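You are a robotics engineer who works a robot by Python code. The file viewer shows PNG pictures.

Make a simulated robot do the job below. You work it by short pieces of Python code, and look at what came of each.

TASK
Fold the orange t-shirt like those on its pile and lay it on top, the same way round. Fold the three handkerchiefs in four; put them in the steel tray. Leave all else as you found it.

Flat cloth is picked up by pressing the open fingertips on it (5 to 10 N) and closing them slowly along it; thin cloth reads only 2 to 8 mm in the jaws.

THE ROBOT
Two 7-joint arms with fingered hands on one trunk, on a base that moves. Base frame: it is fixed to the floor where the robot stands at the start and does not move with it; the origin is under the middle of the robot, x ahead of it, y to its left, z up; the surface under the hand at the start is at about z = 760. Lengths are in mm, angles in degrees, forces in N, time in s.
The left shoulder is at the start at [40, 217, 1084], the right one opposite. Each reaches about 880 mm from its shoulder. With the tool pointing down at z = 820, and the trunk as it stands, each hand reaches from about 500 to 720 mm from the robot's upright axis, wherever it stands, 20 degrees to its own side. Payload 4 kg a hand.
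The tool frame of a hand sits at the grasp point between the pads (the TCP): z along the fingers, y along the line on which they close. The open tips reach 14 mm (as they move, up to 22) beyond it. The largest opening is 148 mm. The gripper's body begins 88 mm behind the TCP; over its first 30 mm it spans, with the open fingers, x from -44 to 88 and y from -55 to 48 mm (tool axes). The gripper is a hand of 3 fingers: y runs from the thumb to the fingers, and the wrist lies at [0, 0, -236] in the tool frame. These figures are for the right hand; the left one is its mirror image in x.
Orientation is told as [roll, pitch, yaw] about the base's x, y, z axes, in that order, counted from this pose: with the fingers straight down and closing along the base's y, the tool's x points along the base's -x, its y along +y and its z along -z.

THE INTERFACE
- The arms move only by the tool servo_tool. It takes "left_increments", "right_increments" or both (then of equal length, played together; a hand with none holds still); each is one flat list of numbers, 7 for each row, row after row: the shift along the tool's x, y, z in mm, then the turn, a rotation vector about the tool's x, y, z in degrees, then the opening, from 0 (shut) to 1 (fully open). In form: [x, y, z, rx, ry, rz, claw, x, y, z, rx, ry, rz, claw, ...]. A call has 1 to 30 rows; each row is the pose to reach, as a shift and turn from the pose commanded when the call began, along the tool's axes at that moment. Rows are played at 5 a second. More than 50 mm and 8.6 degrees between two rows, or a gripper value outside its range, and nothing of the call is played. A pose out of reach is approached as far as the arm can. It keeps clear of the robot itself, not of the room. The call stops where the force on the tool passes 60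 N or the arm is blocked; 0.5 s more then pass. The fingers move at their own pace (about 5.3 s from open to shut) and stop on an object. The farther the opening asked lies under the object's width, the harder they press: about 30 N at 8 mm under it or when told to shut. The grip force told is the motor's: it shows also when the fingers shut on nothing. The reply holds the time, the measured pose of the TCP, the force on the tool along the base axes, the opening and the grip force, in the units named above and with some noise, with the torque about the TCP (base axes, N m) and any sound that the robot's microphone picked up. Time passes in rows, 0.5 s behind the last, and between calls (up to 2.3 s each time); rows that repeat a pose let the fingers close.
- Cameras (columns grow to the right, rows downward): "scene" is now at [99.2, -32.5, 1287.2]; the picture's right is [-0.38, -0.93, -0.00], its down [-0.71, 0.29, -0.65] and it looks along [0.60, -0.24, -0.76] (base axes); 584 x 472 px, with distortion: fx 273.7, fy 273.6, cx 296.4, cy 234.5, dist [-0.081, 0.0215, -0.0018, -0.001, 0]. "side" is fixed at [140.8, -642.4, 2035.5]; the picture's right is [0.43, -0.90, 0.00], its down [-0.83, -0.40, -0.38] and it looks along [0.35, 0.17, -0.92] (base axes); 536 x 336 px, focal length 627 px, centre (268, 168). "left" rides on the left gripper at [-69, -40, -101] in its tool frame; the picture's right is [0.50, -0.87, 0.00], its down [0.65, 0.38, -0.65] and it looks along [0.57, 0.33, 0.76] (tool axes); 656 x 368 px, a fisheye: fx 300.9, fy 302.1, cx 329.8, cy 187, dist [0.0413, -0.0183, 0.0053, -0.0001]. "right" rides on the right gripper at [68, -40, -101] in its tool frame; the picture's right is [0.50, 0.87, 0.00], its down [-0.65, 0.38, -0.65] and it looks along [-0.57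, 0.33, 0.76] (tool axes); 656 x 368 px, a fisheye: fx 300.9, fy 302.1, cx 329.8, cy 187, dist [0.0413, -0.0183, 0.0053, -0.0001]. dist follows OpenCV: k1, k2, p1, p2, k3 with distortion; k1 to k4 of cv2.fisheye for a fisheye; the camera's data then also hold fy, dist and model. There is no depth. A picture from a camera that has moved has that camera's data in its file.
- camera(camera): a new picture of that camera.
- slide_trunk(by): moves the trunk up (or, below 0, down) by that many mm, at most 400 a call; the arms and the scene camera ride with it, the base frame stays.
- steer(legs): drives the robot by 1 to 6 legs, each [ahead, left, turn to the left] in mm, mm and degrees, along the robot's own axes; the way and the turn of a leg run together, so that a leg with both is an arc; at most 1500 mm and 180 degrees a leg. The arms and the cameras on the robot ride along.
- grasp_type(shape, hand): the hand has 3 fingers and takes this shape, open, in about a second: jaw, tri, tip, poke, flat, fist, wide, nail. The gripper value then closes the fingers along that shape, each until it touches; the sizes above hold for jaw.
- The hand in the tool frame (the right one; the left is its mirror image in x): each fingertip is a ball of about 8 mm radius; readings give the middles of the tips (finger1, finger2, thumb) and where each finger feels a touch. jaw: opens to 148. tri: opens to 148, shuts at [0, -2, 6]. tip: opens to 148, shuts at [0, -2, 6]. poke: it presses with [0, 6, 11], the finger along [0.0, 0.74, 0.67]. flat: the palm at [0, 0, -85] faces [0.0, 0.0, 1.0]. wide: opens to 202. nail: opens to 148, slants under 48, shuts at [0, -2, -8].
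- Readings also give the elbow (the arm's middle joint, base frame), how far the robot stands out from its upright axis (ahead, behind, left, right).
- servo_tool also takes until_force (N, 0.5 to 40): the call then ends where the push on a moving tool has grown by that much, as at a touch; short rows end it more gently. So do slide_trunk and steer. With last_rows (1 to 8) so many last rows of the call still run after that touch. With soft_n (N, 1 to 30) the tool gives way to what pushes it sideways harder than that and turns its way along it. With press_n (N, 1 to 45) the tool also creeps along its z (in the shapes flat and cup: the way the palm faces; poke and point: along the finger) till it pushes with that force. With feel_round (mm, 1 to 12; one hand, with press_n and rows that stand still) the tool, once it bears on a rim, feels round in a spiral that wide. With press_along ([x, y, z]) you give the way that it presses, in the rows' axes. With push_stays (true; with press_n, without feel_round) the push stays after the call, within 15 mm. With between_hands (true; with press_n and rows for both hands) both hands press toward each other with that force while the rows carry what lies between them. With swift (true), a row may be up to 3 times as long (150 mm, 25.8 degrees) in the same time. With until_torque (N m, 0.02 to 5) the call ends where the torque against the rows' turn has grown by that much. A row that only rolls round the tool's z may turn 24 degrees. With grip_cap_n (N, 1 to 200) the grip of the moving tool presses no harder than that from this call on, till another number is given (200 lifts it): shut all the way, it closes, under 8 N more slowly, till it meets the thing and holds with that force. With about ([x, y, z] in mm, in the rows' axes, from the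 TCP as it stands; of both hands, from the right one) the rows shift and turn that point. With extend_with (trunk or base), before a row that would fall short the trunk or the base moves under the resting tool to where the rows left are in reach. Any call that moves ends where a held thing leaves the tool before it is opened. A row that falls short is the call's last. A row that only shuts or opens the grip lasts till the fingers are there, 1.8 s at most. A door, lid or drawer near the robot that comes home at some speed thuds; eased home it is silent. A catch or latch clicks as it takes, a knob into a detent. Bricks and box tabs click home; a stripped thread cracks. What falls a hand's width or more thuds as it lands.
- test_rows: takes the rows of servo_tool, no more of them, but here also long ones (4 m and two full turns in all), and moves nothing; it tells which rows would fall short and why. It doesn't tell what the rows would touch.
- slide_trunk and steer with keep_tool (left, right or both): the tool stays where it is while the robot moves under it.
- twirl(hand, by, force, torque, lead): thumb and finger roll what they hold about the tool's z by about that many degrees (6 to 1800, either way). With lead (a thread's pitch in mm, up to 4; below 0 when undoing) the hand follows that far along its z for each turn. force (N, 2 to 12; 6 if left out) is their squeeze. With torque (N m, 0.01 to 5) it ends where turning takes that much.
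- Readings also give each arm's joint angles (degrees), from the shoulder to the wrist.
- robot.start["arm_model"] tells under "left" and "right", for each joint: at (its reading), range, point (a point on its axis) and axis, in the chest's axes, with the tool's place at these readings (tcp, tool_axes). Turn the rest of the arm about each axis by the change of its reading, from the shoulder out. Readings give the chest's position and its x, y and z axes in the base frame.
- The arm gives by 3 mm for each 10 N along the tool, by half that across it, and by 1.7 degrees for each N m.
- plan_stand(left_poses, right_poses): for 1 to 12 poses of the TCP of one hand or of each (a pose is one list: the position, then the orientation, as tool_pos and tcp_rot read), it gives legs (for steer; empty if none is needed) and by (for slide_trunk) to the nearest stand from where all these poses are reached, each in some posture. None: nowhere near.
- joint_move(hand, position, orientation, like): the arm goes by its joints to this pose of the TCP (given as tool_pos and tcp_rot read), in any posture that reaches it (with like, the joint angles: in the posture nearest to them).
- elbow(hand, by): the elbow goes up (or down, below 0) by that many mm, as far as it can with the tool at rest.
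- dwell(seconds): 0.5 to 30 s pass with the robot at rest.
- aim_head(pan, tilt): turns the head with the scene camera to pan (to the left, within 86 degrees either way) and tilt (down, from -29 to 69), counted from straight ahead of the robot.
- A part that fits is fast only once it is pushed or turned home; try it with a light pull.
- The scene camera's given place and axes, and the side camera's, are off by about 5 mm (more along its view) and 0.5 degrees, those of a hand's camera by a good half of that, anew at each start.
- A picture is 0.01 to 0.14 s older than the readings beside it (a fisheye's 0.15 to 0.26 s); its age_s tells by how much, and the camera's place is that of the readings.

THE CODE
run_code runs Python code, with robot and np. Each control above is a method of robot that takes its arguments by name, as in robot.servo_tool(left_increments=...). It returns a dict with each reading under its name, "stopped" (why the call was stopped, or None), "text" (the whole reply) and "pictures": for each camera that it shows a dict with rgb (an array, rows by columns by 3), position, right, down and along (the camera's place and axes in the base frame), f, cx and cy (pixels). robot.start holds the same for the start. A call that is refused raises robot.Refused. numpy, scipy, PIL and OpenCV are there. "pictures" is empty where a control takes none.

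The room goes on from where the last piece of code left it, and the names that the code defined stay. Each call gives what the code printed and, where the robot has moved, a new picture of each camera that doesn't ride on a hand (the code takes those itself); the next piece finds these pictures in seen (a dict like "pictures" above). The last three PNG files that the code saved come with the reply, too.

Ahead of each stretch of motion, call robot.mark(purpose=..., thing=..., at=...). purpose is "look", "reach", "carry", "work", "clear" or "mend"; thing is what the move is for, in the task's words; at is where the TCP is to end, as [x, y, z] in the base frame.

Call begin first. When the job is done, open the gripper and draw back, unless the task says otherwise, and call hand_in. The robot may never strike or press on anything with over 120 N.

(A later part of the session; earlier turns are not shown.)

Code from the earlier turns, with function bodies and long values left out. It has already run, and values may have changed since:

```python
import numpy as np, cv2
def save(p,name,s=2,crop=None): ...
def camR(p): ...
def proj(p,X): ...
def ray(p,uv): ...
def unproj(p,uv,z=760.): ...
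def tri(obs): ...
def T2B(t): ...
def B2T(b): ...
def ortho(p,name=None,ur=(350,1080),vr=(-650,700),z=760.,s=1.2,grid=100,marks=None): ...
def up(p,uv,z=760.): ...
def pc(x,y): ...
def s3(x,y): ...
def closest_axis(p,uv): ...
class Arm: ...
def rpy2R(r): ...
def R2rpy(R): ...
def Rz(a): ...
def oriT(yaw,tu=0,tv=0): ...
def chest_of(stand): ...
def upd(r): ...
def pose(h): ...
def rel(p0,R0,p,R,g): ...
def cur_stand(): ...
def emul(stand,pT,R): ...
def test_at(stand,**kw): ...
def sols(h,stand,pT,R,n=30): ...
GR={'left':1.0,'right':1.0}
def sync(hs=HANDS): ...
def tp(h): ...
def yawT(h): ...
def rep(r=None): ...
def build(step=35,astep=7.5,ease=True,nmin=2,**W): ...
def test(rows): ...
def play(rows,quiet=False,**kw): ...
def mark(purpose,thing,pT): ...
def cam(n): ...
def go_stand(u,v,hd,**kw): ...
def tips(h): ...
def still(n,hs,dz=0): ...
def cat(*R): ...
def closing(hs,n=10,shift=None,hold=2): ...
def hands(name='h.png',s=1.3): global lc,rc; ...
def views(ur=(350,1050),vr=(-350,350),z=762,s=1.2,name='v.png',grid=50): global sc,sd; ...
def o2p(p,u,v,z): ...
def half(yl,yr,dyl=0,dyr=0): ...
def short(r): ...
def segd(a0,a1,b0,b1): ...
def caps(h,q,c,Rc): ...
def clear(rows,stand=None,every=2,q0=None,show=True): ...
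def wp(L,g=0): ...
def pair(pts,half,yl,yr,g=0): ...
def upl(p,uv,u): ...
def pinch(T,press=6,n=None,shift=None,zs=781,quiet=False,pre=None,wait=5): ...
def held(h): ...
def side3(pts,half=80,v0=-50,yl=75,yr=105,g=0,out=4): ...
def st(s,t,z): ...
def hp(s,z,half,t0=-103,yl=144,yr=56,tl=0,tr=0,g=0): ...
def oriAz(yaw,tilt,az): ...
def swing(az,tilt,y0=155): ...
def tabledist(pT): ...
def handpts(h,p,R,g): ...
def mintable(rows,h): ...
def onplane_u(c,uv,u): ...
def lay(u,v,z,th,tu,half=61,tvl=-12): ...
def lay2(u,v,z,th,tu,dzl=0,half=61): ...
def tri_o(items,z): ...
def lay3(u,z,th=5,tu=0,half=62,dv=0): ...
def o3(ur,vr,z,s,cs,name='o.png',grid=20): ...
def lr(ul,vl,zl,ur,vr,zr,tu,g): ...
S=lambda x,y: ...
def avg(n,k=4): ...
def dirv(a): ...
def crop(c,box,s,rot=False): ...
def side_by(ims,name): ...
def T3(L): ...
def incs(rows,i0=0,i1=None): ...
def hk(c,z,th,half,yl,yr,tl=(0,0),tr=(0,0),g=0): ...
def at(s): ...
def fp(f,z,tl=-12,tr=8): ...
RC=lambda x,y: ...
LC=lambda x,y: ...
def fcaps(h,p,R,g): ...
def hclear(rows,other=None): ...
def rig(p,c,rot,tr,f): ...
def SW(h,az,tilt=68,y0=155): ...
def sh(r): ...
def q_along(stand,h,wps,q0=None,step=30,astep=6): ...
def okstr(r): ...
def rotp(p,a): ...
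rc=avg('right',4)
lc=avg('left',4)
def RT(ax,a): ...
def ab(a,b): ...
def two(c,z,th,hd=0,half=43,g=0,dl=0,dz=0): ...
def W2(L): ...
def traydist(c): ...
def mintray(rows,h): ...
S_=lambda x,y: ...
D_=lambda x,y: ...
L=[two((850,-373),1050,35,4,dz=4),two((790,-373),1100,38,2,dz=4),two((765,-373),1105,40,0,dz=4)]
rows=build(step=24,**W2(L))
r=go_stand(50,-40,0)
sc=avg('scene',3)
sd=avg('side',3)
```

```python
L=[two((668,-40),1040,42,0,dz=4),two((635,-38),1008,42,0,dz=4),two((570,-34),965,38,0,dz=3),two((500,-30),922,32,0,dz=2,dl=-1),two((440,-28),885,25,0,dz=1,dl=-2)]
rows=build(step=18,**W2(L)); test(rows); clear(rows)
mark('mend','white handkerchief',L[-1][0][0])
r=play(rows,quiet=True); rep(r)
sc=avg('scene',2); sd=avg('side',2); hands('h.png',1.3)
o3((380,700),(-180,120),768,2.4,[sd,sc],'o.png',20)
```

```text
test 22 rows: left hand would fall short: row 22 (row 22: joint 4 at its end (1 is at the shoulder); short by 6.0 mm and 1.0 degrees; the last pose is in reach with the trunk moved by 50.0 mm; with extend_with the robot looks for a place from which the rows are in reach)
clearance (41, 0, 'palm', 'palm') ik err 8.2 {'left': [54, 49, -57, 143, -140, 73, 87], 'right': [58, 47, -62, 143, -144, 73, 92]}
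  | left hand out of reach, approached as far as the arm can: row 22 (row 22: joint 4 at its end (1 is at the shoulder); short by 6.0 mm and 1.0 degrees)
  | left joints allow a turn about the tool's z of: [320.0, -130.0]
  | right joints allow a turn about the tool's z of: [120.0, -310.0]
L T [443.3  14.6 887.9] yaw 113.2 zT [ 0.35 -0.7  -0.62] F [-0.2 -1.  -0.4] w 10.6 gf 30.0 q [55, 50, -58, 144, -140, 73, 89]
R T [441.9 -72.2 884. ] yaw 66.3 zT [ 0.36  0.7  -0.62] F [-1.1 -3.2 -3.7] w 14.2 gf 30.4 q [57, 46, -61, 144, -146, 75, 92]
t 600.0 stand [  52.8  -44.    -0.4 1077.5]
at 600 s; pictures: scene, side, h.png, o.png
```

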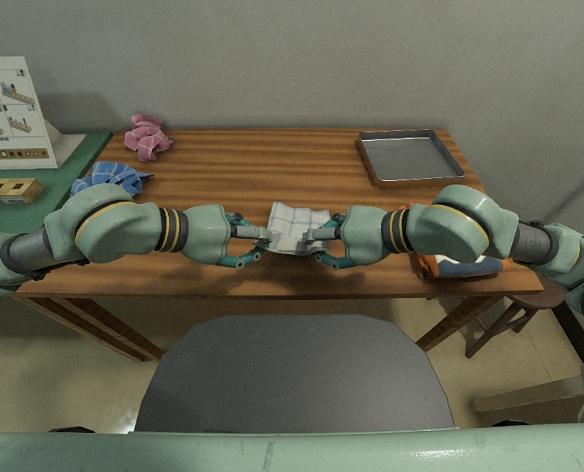

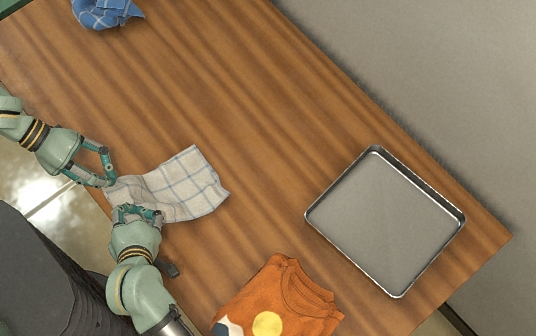

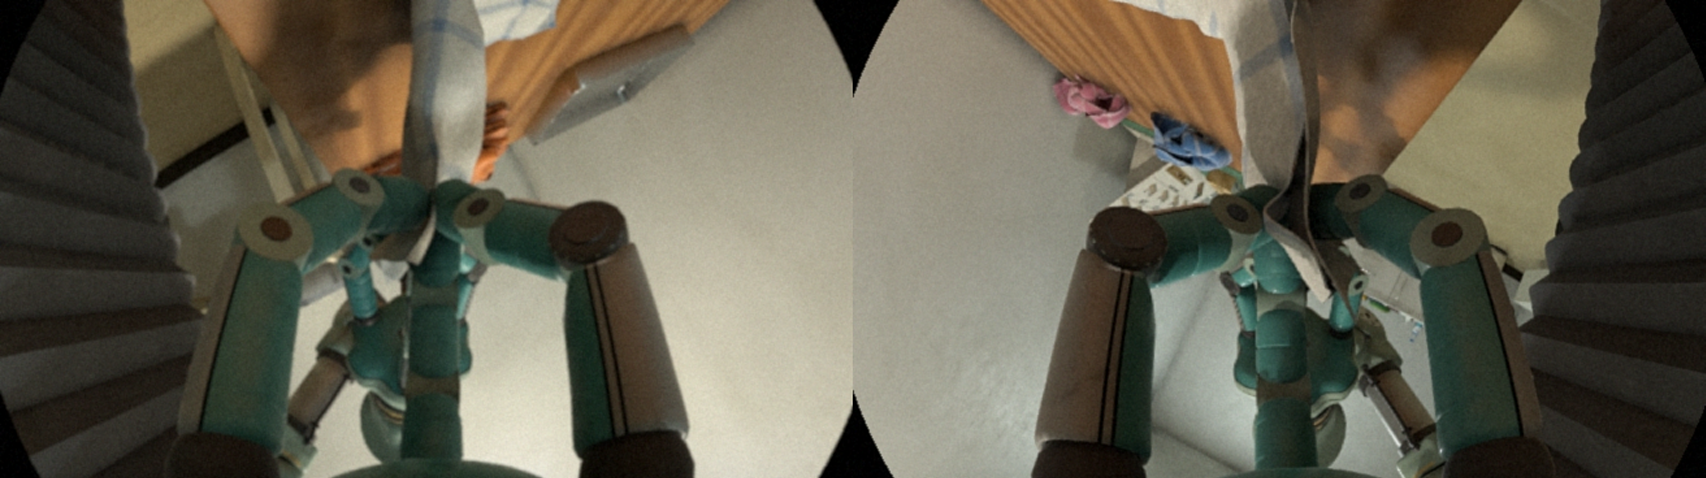

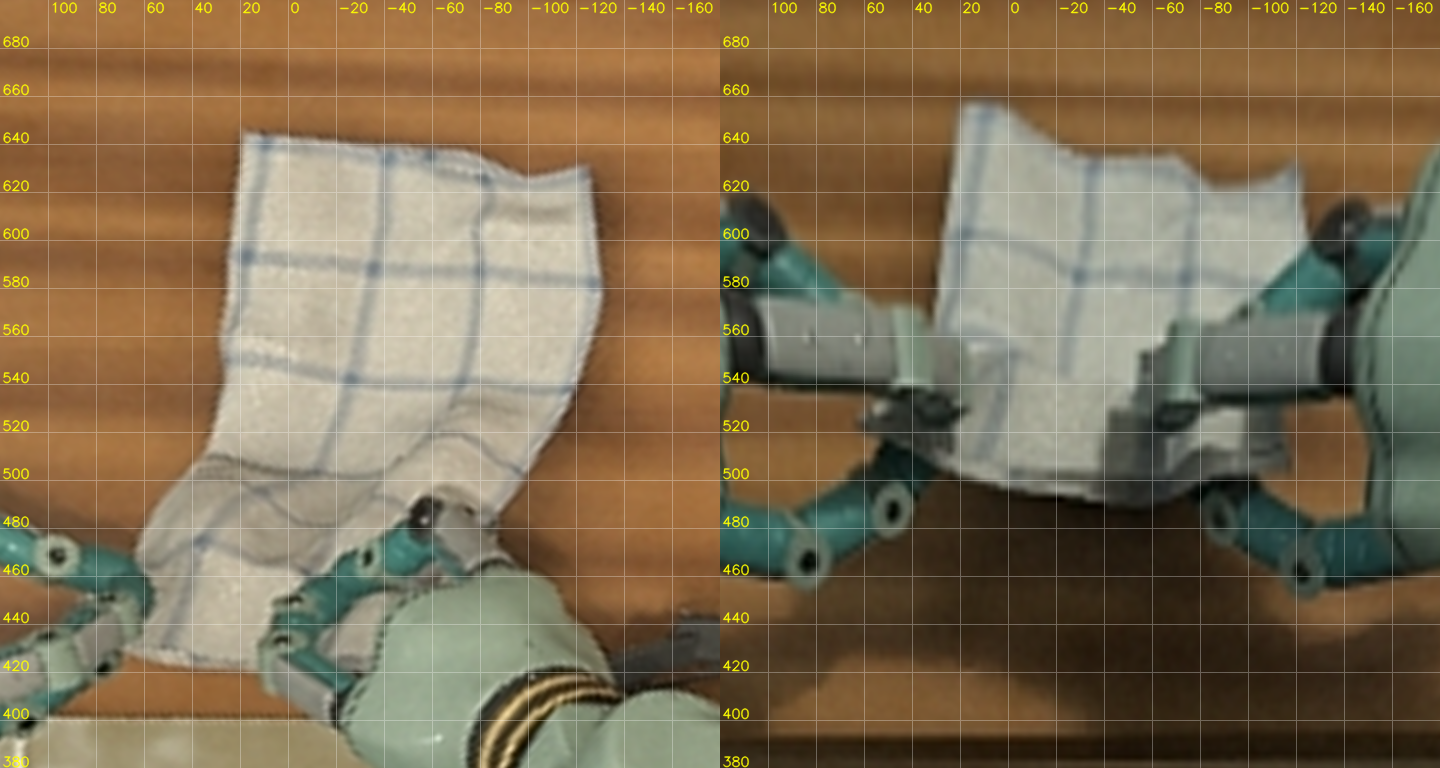

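```python
sync(); GR['left']=GR['right']=0
L=[two((478,-32),897,40,-1,dz=3,dl=0),two((525,-37),893,58,-2,dz=4,dl=2),two((570,-41),864,75,-3,dz=3,dl=4),two((594,-42),828,85,-4,dz=2,dl=6)]
rows=build(step=16,**W2(L)); test(rows); clear(rows); hclear(rows)
for th in (75,85,92):
  for g in (0,0.22):
    l,r_=two((608,-42),797,th,-4,g=g,dl=7); rr={'left':[(T2B(np.array(l[0])),l[1],g)],'right':[(T2B(np.array(r_[0])),r_[1],g)]}
    print(th,g,{k:v[0] for k,v in mintable(rr,'left').items()},[np.round(c) for k,(c,_) in handpts('left',*rr['left'][0]).items() if k[:3]=='tip'])
  l,r_=two((630,-42),797,th,-4,g=g,dl=7); print(okstr(test_at(cur_stand(),left=[L[1][0][:2],l[:2]],right=[L[1][1][:2],r_[:2]])))
```

```text
test 14 rows: every row is in reach
clearance (41, 2, 'palm', 'palm') ik err 0.4 {'left': [75, 18, -75, 47, -92, 111, 34], 'right': [69, 26, -68, 65, -92, 99, 52]}
hand clearance (40, 1, 3, 5)
75 0 {'cam': 34, 'body': 53, 'tip0': 20, 'kn0': 17, 'tip1': 30, 'kn1': 79, 'tip2': 25, 'kn2': 49} [array([622.,  -1., 788.]), array([618., -10., 798.]), array([609.,  -1., 793.])]
75 0.22 {'cam': 34, 'body': 53, 'tip0': 9, 'kn0': 12, 'tip1': 40, 'kn1': 83, 'tip2': 25, 'kn2': 49} [array([633.,   5., 777.]), array([622., -21., 808.]), array([594.,   5., 793.])]
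OK
85 0 {'cam': 34, 'body': 47, 'tip0': 19, 'kn0': 10, 'tip1': 30, 'kn1': 74, 'tip2': 27, 'kn2': 55} [array([620.,  -1., 787.]), array([618., -10., 798.]), array([608.,  -1., 795.])]
85 0.22 {'cam': 34, 'body': 47, 'tip0': 7, 'kn0': 5, 'tip1': 39, 'kn1': 78, 'tip2': 30, 'kn2': 56} [array([629.,   5., 775.]), array([624., -22., 807.]), array([594.,   5., 798.])]
left hand would fall short: row 2 (row 2: the arm is stretched; short by 8.0 mm and 1.0 degrees; the last pose
92 0 {'cam': 33, 'body': 42, 'tip0': 19, 'kn0': 6, 'tip1': 30, 'kn1': 69, 'tip2': 28, 'kn2': 59} [array([619.,  -1., 787.]), array([619., -10., 798.]), array([608.,  -1., 796.])]
92 0.22 {'cam': 33, 'body': 42, 'tip0': 6, 'kn0': 0, 'tip1': 38, 'kn1': 73, 'tip2': 33, 'kn2': 61} [array([626.,   5., 774.]), array([625., -22., 806.]), array([594.,   5., 801.])]
left hand would fall short: row 2 (row 2: the arm is stretched; short by 19.0 mm and 4.0 degrees; no clear pos
at 600 s; pictures: scene, side
```

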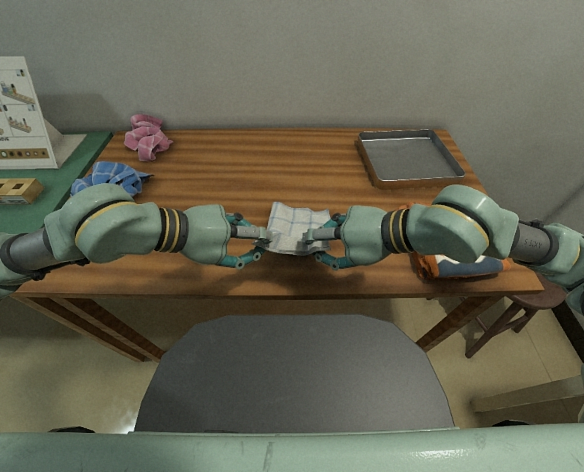

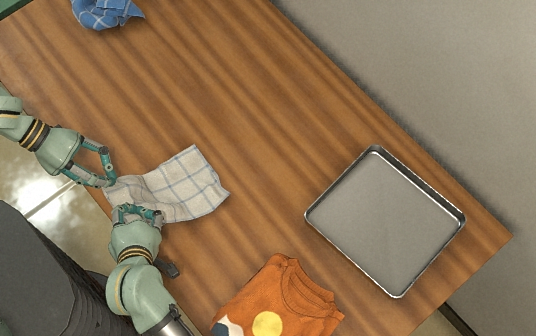

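```python
L=[two((478,-32),897,40,-1,dz=3,dl=0),two((525,-37),893,58,-2,dz=4,dl=2),two((570,-41),864,73,-3,dz=3,dl=4),two((594,-42),828,80,-4,dz=2,dl=6)]
rows=build(step=16,**W2(L))
mark('work','white handkerchief',L[-1][0][0])
r=play(rows,quiet=True); rep(r)
sc=avg('scene',2); sd=avg('side',2); hands('h.png',1.3)
o3((440,700),(-180,80),772,1.8,[sd,sc,lc,rc],'o.png',20)
```

```text
| left joints allow a turn about the tool's z of: [210.0, -130.0]
  | right joints allow a turn about the tool's z of: [120.0, -220.0]
L T [604.    0.8 830.2] yaw 120.9 zT [-0.34 -0.68 -0.65] F [-0.8  0.2 -2. ] w 10.6 gf 30.4 q [73, 22, -70, 58, -95, 105, 40]
R T [585.4 -84.4 825.8] yaw 51.9 zT [-0.25  0.72 -0.65] F [-1.3 -0.3 -2.8] w 14.2 gf 29.6 q [67, 28, -65, 72, -96, 96, 56]
t 603.2 stand [  52.8  -44.    -0.4 1077.5]
at 603 s; pictures: scene, side, h.png, o.png
```

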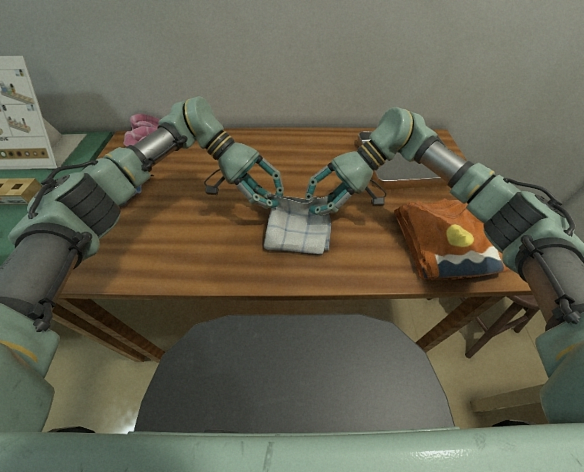

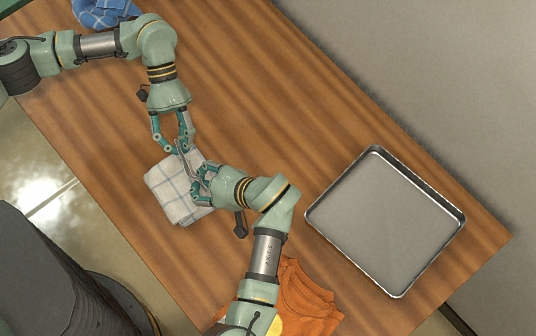

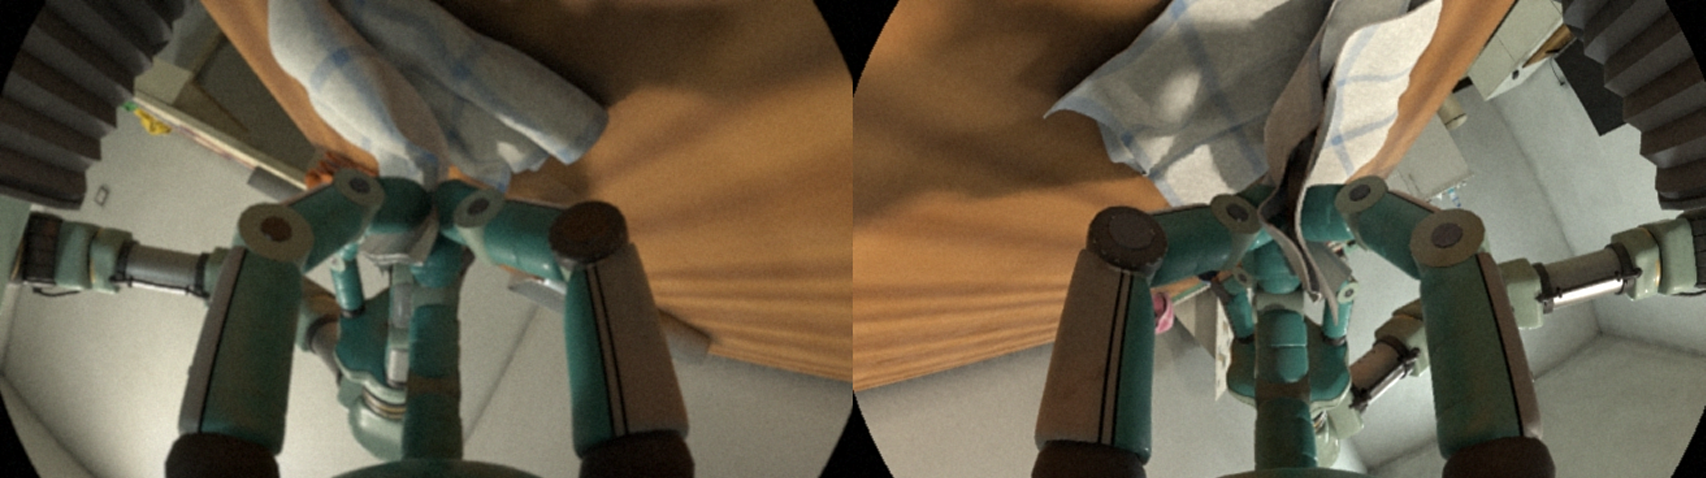

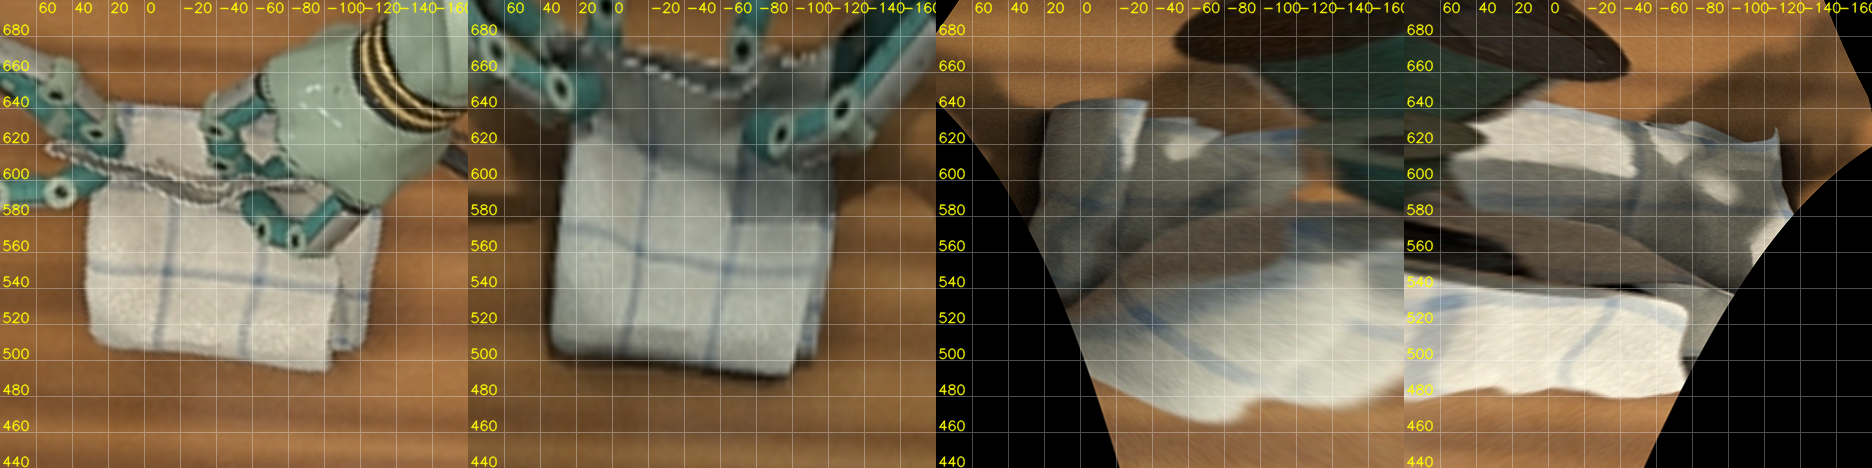

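```python
L=[two((606,-43),808,80,-4,dz=1,dl=6),two((612,-43),799,78,-4,dz=1,dl=6)]
rows=build(step=10,**W2(L))
def seq(L): return {'left':[(T2B(np.array(x[0][0])),x[0][1],x[0][2]) for x in L],'right':[(T2B(np.array(x[1][0])),x[1][1],x[1][2]) for x in L]}
L2=[two((612,-43),799,78,-4,dz=1,dl=6,g=0.1),two((614,-43),798,76,-4,dz=1,dl=6,g=0.17),two((620,-43),797,72,-4,dz=1,dl=5,g=0.22),two((629,-43),795,66,-4,dz=1,dl=4,g=0.24,half=44),two((639,-43),794,60,-4,dz=1,dl=3,g=0.24,half=45),two((648,-43),797,55,-4,dz=1,dl=2,g=0.24,half=47)]
rows=cat(rows,seq(L2)); test(rows); hclear(rows); print(mintable(rows,'left'),mintable(rows,'right'))
mark('work','white handkerchief',L[-1][0][0])
r=play(rows,quiet=True); rep(r)
mark('clear','white handkerchief',[590,0,850])
W=dict(left=[([645,12,830],oriAz(125,38,-88),0.33),([600,0,850],oriAz(150,12,-88),0.46)],
       right=[([640,-105,830],oriAz(60,44,80),0.3),([580,-200,880],SW('right',66,46,150),0.45)])
rows=build(**W); test(rows); clear(rows); hclear(rows)
r=play(rows,quiet=True); rep(r)
sc=avg('scene',2); sd=avg('side',2); hands('h.png',1.3)
o3((440,700),(-180,80),775,1.8,[sd,sc,lc,rc],'o.png',20)
```

```text
test 12 rows: every row is in reach
hand clearance (24, 9, 2, 4)
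{'cam': (32, 10), 'body': (54, 5), 'tip0': (10, 9), 'kn0': (15, 7), 'tip1': (33, 5), 'kn1': (80, 5), 'tip2': (17, 10), 'kn2': (33, 11)} {'cam': (30, 10), 'body': (52, 5), 'tip0': (8, 9), 'kn0': (13, 7), 'tip1': (15, 10), 'kn1': (31, 11), 'tip2': (31, 5), 'kn2': (78, 5)}
  | left joints allow a turn about the tool's z of: [200.0, -140.0]
  | right joints allow a turn about the tool's z of: [150.0, -220.0]
L T [654.4   3.9 797.7] yaw 111.8 zT [-0.04 -0.7  -0.71] F [-1.  -0.3 -1.6] w 33.0 gf 0.1 q [68, 25, -66, 65, -99, 85, 35]
R T [642.6 -89.4 796. ] yaw 60.3 zT [ 0.05  0.7  -0.71] F [-1.3 -2.  -3.4] w 34.1 gf 0.0 q [64, 29, -63, 76, -104, 78, 50]
t 606.6 stand [  52.8  -44.    -0.4 1077.4]
test 10 rows: every row is in reach
clearance (52, 0, 'palm', 'palm') ik err 0.3 {'left': [86, 21, -82, 84, -122, 102, 91], 'right': [64, 54, -60, 108, -105, 69, 20]}
hand clearance (31, 0, 2, 4)
  | left joints allow a turn about the tool's z of: [270.0, -100.0]
  | right joints allow a turn about the tool's z of: [190.0, -190.0]
L T [600.8  -0.3 849.9] yaw 149.6 zT [ 0.01 -0.21 -0.98] F [-0.9  0.6 -0.1] w 67.8 gf 0.1 q [86, 22, -82, 85, -122, 103, 92]
R T [ 580.8 -200.   879.4] yaw 87.8 zT [ 0.29  0.66 -0.69] F [-1.5 -3.  -3.6] w 63.6 gf 0.0 q [64, 55, -60, 108, -106, 69, 21]
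t 610.1 stand [  52.8  -44.    -0.4 1077.5]
at 610 s; pictures: scene, side, h.png, o.png
```

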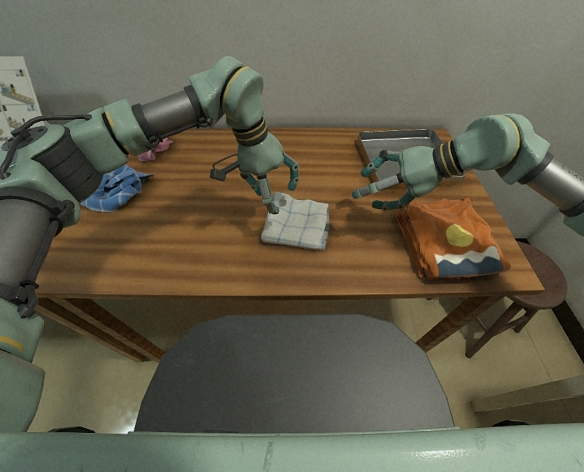

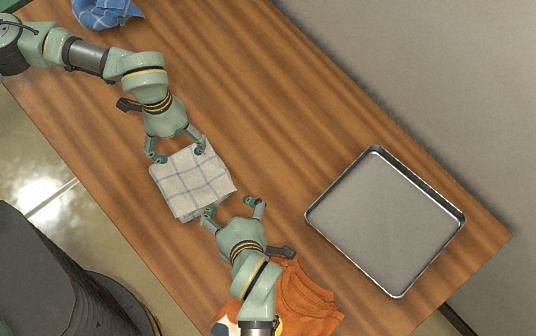

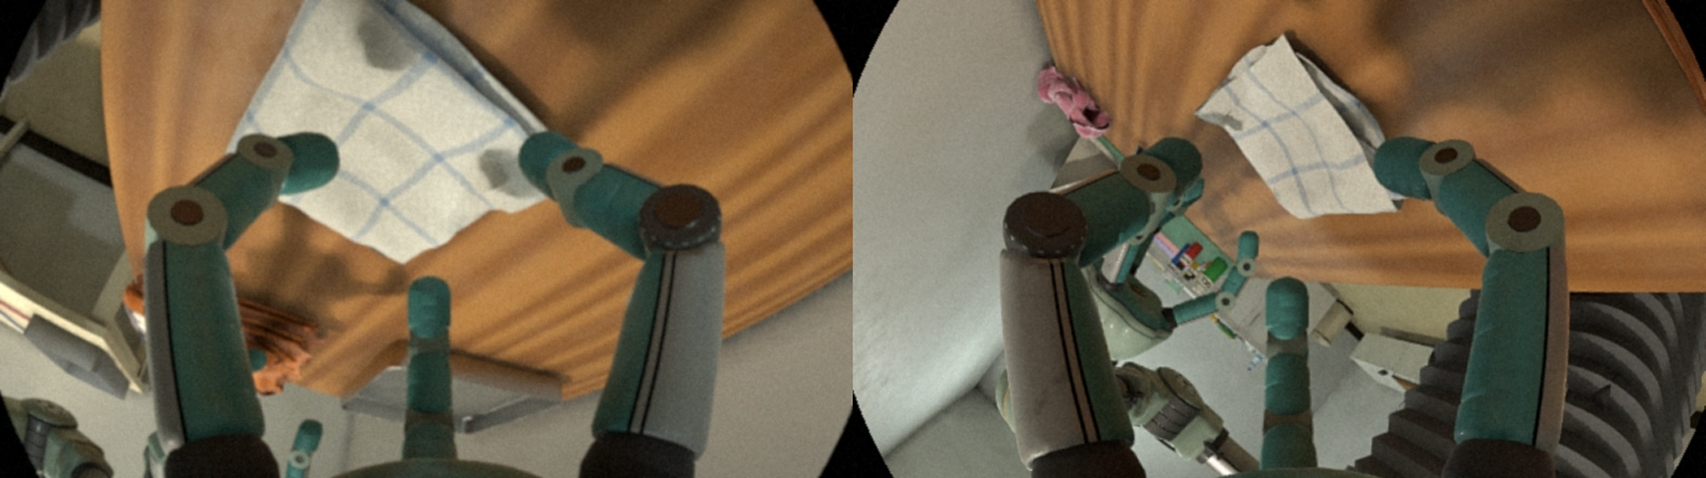

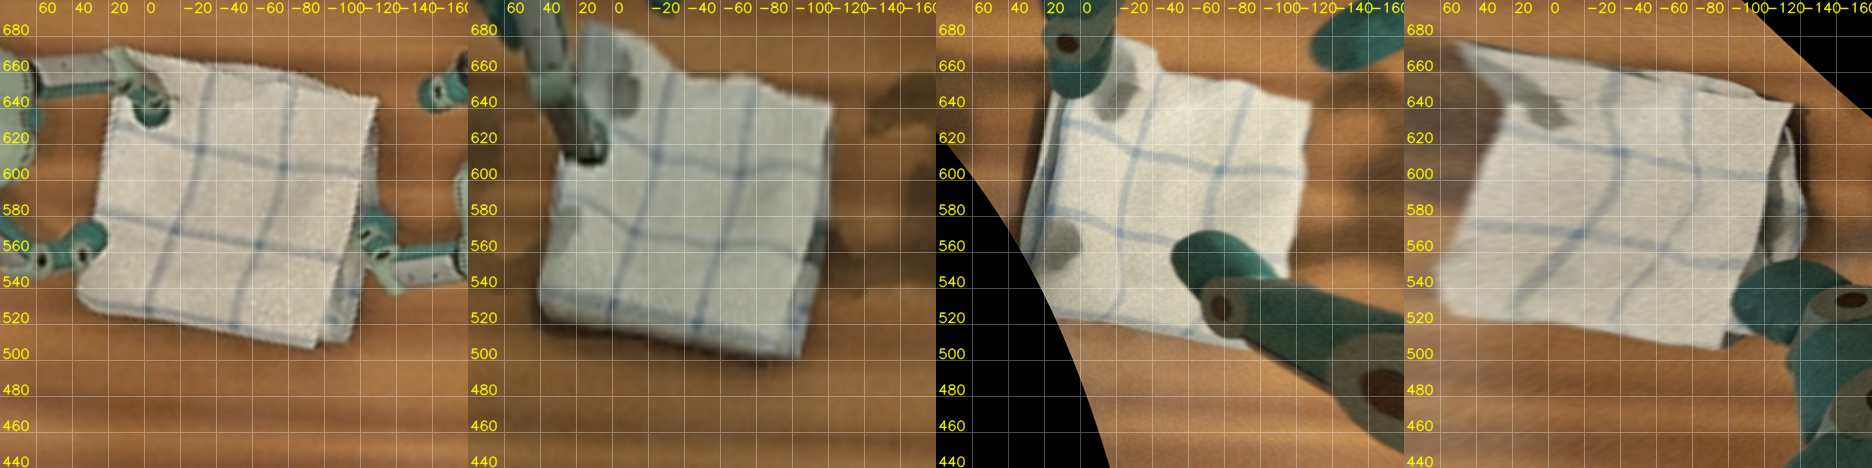

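```python
mark('reach','white handkerchief',[590,-37,784])
rows=build(step=18,left=[([592,-33,812],oriT(155),0.46),([590,-37,786],oriT(155),0.46)]); test(rows)
r=play(rows,quiet=True)
N=16
fs=[0.5-0.5*np.cos(np.pi*(i+1)/N) for i in range(N)]
p0=np.array([590,-37,783.]); p1=np.array([446,-40,783.])
rows={'left':[(T2B(p0),oriT(155),0.46)]*5+[(T2B(p0+(p1-p0)*f),oriT(155-78*f),0.46) for f in fs]}
test(rows); clear(rows)
mark('work','white handkerchief',[446,-40,778])
r=play(rows,press_n=3.5,quiet=True); rep(r); sync(['left'])
sc=avg('scene',2); sd=avg('side',2); hands('h.png',1.3)
o3((320,580),(-180,80),772,1.8,[sd,sc,lc,rc],'o.png',20)
```

```text
test 7 rows: every row is in reach
test 21 rows: every row is in reach
clearance (84, 8, 'palm', 'palm') ik err 0.1 {'left': [89, 14, -100, 111, -125, 97, 55], 'right': [64, 54, -60, 108, -106, 69, 21]}
  | left joints allow a turn about the tool's z of: [240.0, -140.0]
L T [447.  -39.5 777.3] yaw 77.1 zT [ 0.  0. -1.] F [1.  1.2 2.8] w 68.5 gf 0.0 q [89, 14, -100, 112, -125, 97, 56]
R T [ 580.9 -199.8  879.4] yaw 87.8 zT [ 0.29  0.66 -0.69] F [-1.5 -3.1 -3.7] w 63.6 gf 0.0 q [64, 54, -60, 108, -106, 69, 21]
t 617.6 stand [  52.8  -44.    -0.4 1077.5]
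at 618 s; pictures: scene, side, h.png, o.png
```

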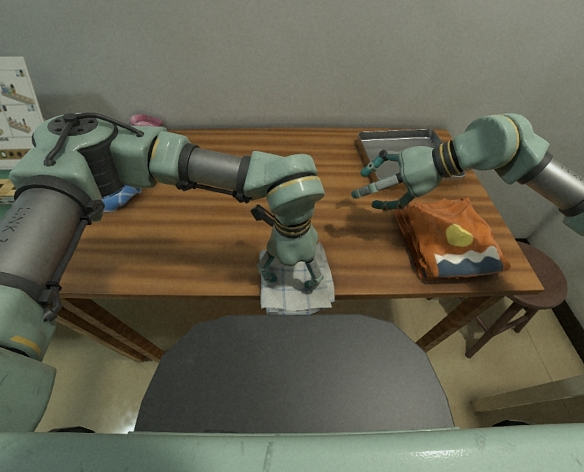

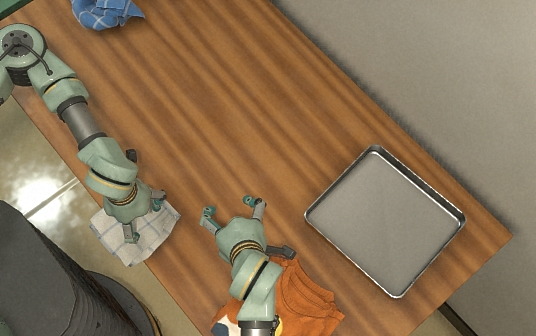

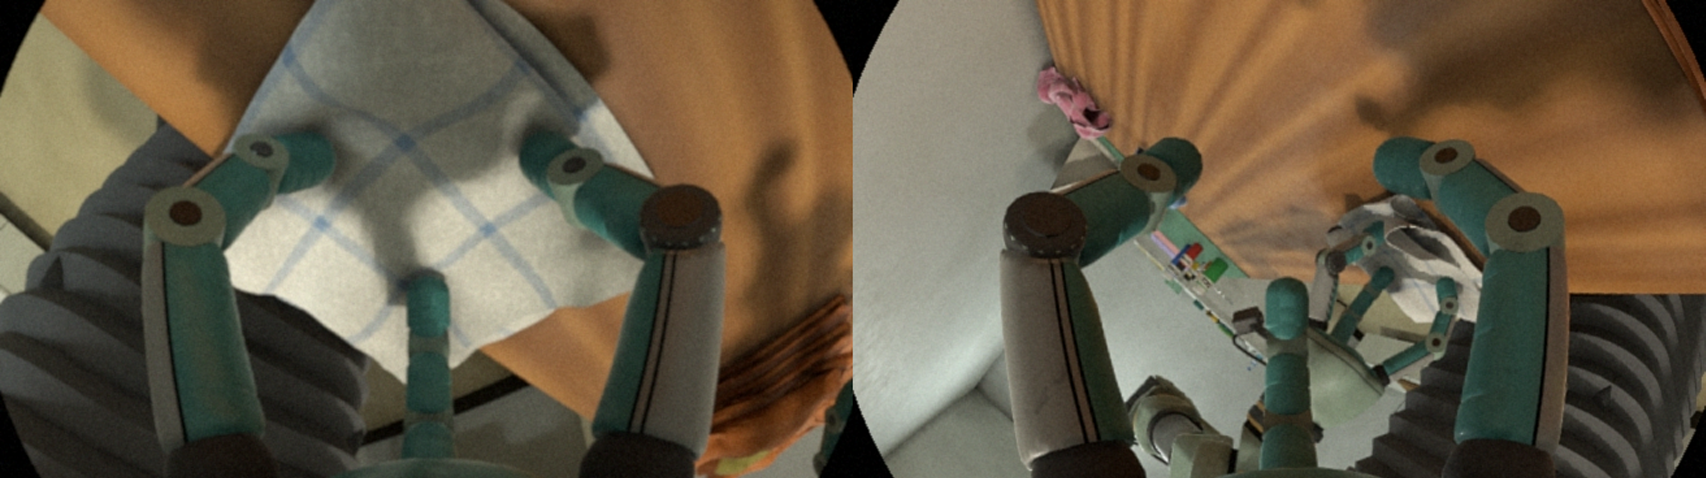

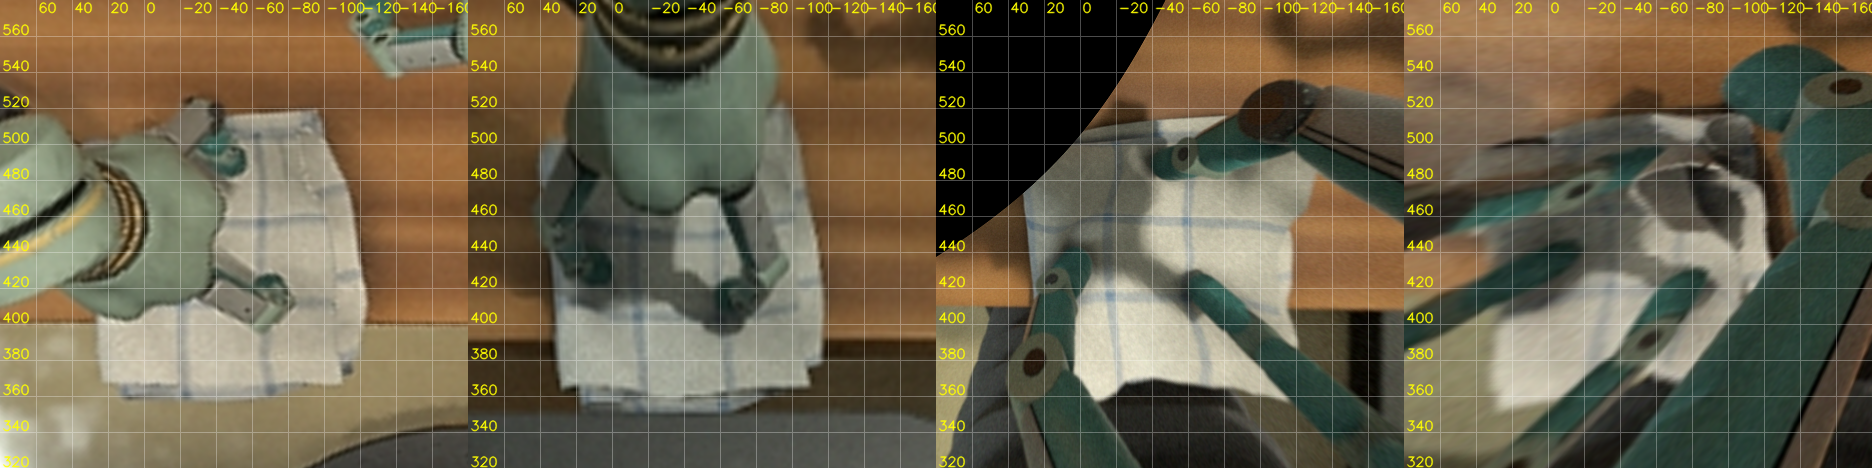

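```python
pl=tp('left')
W=dict(left=[([449,-36,805],oriT(78),0.46),([475,25,855],oriAz(88,22,-70),0.46),([480,75,865],SW('left',62,48,150),0.46)],
       right=[([565,-195,878],SW('right',65,46,150),0.45),([520,-175,872],SW('right',63,47,150),0.46),([480,-165,865],SW('right',62,48,150),0.46)])
rows=build(**W); test(rows); clear(rows); hclear(rows)
```

```text
test 10 rows: every row is in reach
clearance (112, 2, 'palm', 'palm') ik err 0.4 {'left': [69, 61, -76, 135, -125, 54, 59], 'right': [55, 60, -59, 133, -124, 62, 49]}
hand clearance (94, 1, 6, 5)
at 618 s; pictures: scene, side
```

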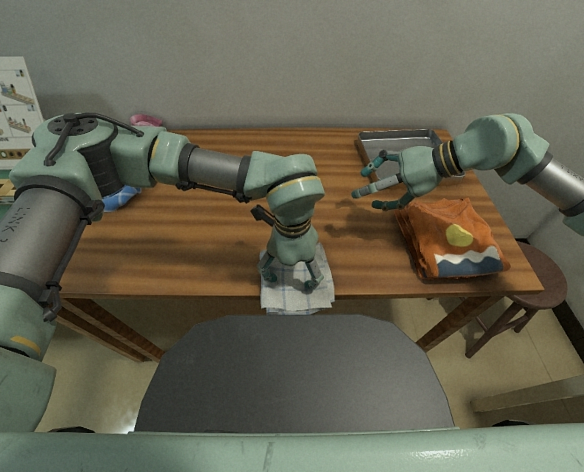

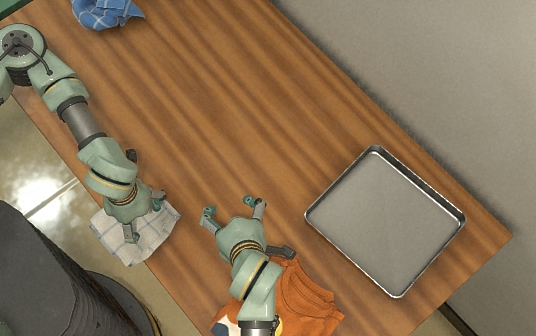

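```python
mark('clear','white handkerchief',[480,75,865])
r=play(rows,quiet=True)
mark('reach','white handkerchief',[317,75,865])
r=go_stand(-110,-46,0); rep(r)
rc=avg('right',3); lc=avg('left',3); sc=avg('scene',3); sd=avg('side',3)
side_by([crop(rc,(190,0,390,130),4),crop(lc,(290,0,490,130),4)],'c1.png')
o3((320,560),(-160,70),768,2.5,[sd,sc],'o.png',20)
```

```text
L T [317.1  74.9 863.2] yaw 97.2 zT [ 0.35 -0.65 -0.67] F [ 0.2 -0.7 -0.2] w 68.5 gf 0.1 q [68, 62, -75, 135, -126, 54, 60]
R T [ 319.7 -162.9  864.4] yaw 83.4 zT [ 0.34  0.66 -0.67] F [-1.1 -2.9 -3.2] w 65.8 gf 0.0 q [54, 60, -58, 134, -124, 63, 50]
t 623.1 stand [-108.1  -45.1    0.2 1077.4]
L T [317.1  74.9 863.2] yaw 97.2 zT [ 0.35 -0.65 -0.67] F [ 0.2 -0.7 -0.2] w 68.5 gf 0.1 q [68, 62, -75, 135, -126, 54, 60]
R T [ 319.7 -162.9  864.4] yaw 83.4 zT [ 0.34  0.66 -0.67] F [-1.1 -2.9 -3.2] w 65.8 gf 0.0 q [54, 60, -58, 134, -124, 63, 50]
t 623.1 stand [-108.1  -45.1    0.2 1077.4]
at 623 s; pictures: scene, side, c1.png, o.png
```

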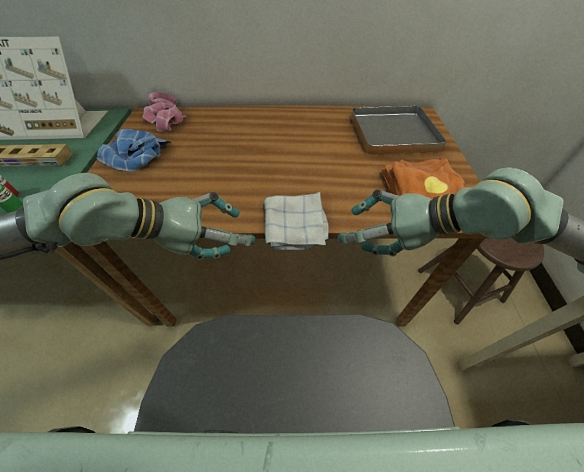

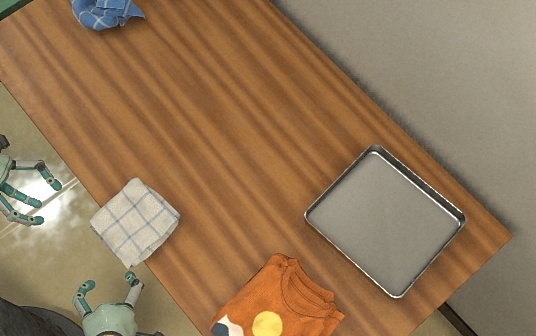

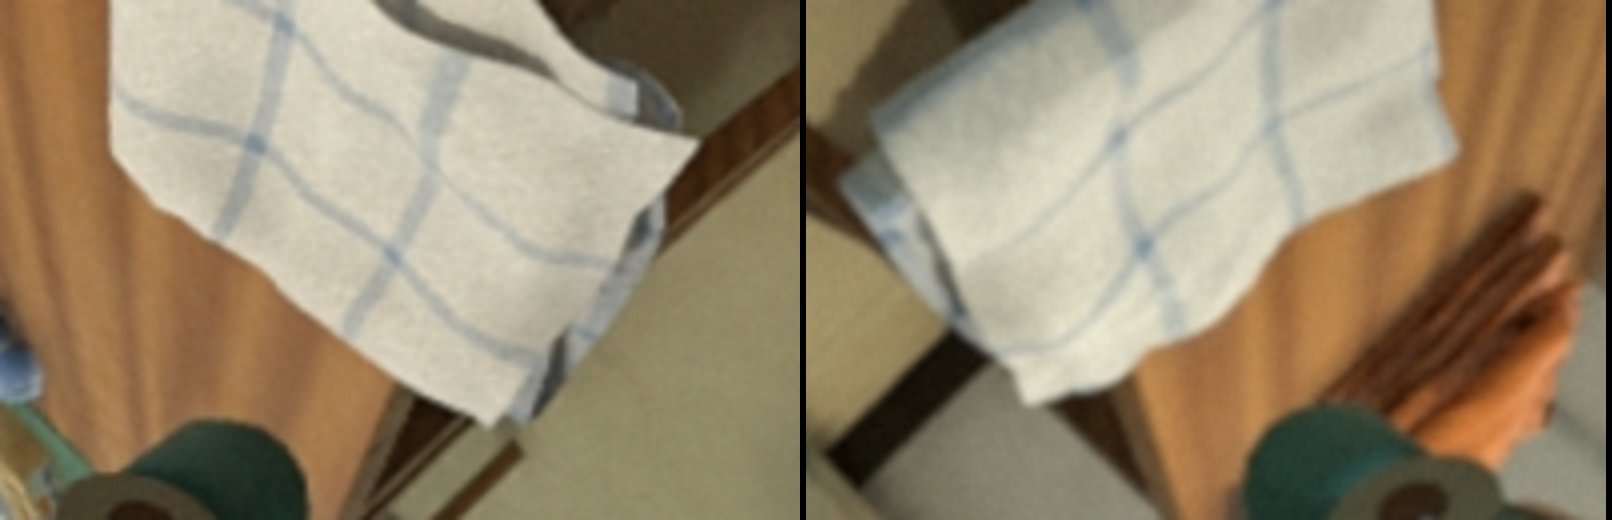

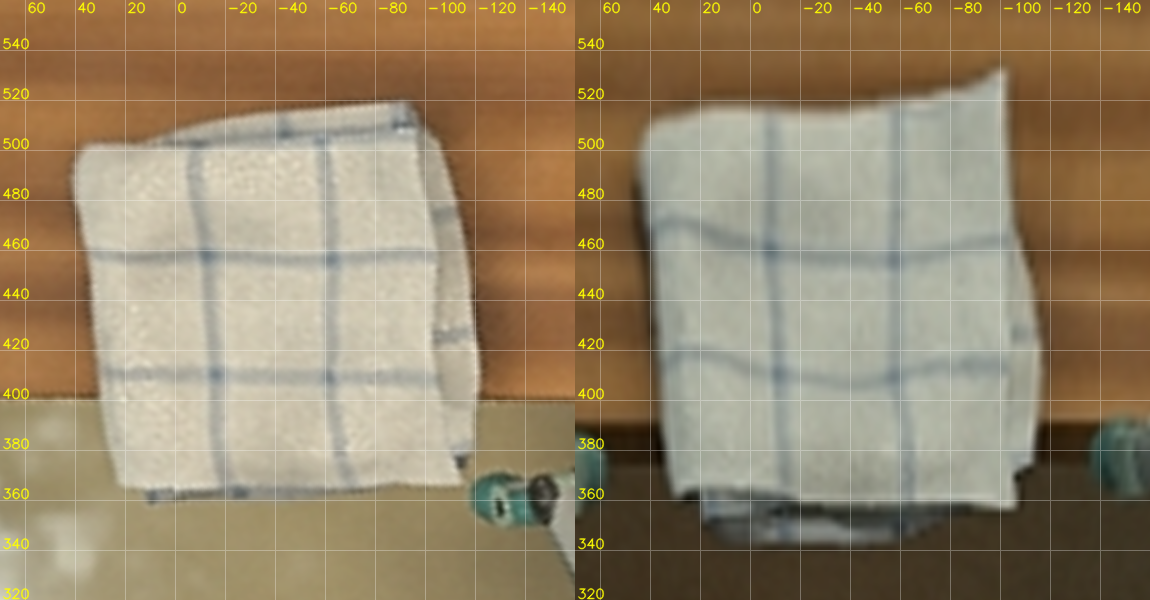

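```python
R_=lambda x,y:(rc,(190+x/4,y/4)); L_=lambda x,y:(lc,(290+(x-806)/4,y/4))
print('top raw corner',T3([R_(698,142),L_(1027,403)]))
print('top left',T3([R_(492,425),L_(875,123)]))
print('A fold',T3([R_(525,420),L_(840,180)]))
print('A blue',T3([R_(592,337),L_(888,240)]))
print('x near left',T3([R_(393,255),L_(1120,137)]))
print('x near right',T3([R_(428,160),L_(1145,245)]))
print('far right corner',T3([R_(112,150),L_(1457,152)]), T3([(sc,proj(sc,T2B(np.array([532,-101,768.])))),(sd,proj(sd,T2B(np.array([505,-96,768.]))))]))
```

```text
top raw corner (array([ 364., -112.,  758.]), [1.3, 1.3])
top left (array([365.,  29., 764.]), [2.0, 2.0])
A fold (array([357.,  19., 760.]), [0.0, 0.0])
A blue (array([359., -21., 750.]), [1.3, 1.3])
x near left (array([408., -19., 771.]), [1.7, 1.7])
x near right (array([407., -64., 771.]), [1.3, 1.3])
far right corner (array([465., -43., 813.]), [4.2, 4.2]) (array([ 504., -101.,  792.]), [3.4, 3.4])
at 623 s; pictures: none, as the robot has not moved
```

```python
W=dict(left=[([334,56,802],SW('left',56,60,150),0.46),([358,35,775],SW('left',51,66,150),0.46),([387,4,773],SW('left',50,66,150),0.46)],
       right=[([334,-143,802],SW('right',56,60,150),0.46),([358,-121,772],SW('right',51,66,150),0.46),([387,-88,771],SW('right',50,66,150),0.46)])
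rows=build(step=22,**W); test(rows); d=hclear(rows); print(mintable(rows,'left'),mintable(rows,'right'))
mark('reach','white handkerchief',[387,4,773])
r=play(rows,quiet=True); rep(r)
hands('h.png',1.4)
sc=cam('scene'); sd=cam('side')
side_by([crop(sc,(220,150,370,280),6),crop(sd,(50,150,200,280),6)],'b.png')
```

```text
test 10 rows: every row is in reach
hand clearance (4, 9, 2, 4)
{'cam': (15, 9), 'body': (38, 9), 'tip0': (22, 9), 'kn0': (44, 9), 'tip1': (36, 9), 'kn1': (75, 9), 'tip2': (12, 9), 'kn2': (38, 9)} {'cam': (14, 9), 'body': (37, 9), 'tip0': (20, 9), 'kn0': (42, 9), 'tip1': (12, 9), 'kn1': (38, 9), 'tip2': (34, 9), 'kn2': (74, 9)}
  | left joints allow a turn about the tool's z of: [250.0, -170.0]
  | right joints allow a turn about the tool's z of: [170.0, -250.0]
L T [386.4   3.7 773.3] yaw 116.9 zT [ 0.59 -0.7  -0.41] F [ 1.3 -0.7 -0.1] w 68.5 gf 0.1 q [30, 41, -54, 121, -159, 42, 67]
R T [386.8 -88.8 770.7] yaw 63.3 zT [ 0.59  0.7  -0.41] F [-0.8 -4.5 -4.3] w 65.8 gf 0.1 q [29, 41, -52, 120, -156, 42, 64]
t 626.3 stand [-108.   -45.1    0.2 1077.7]
at 626 s; pictures: scene, side, h.png, b.png
```

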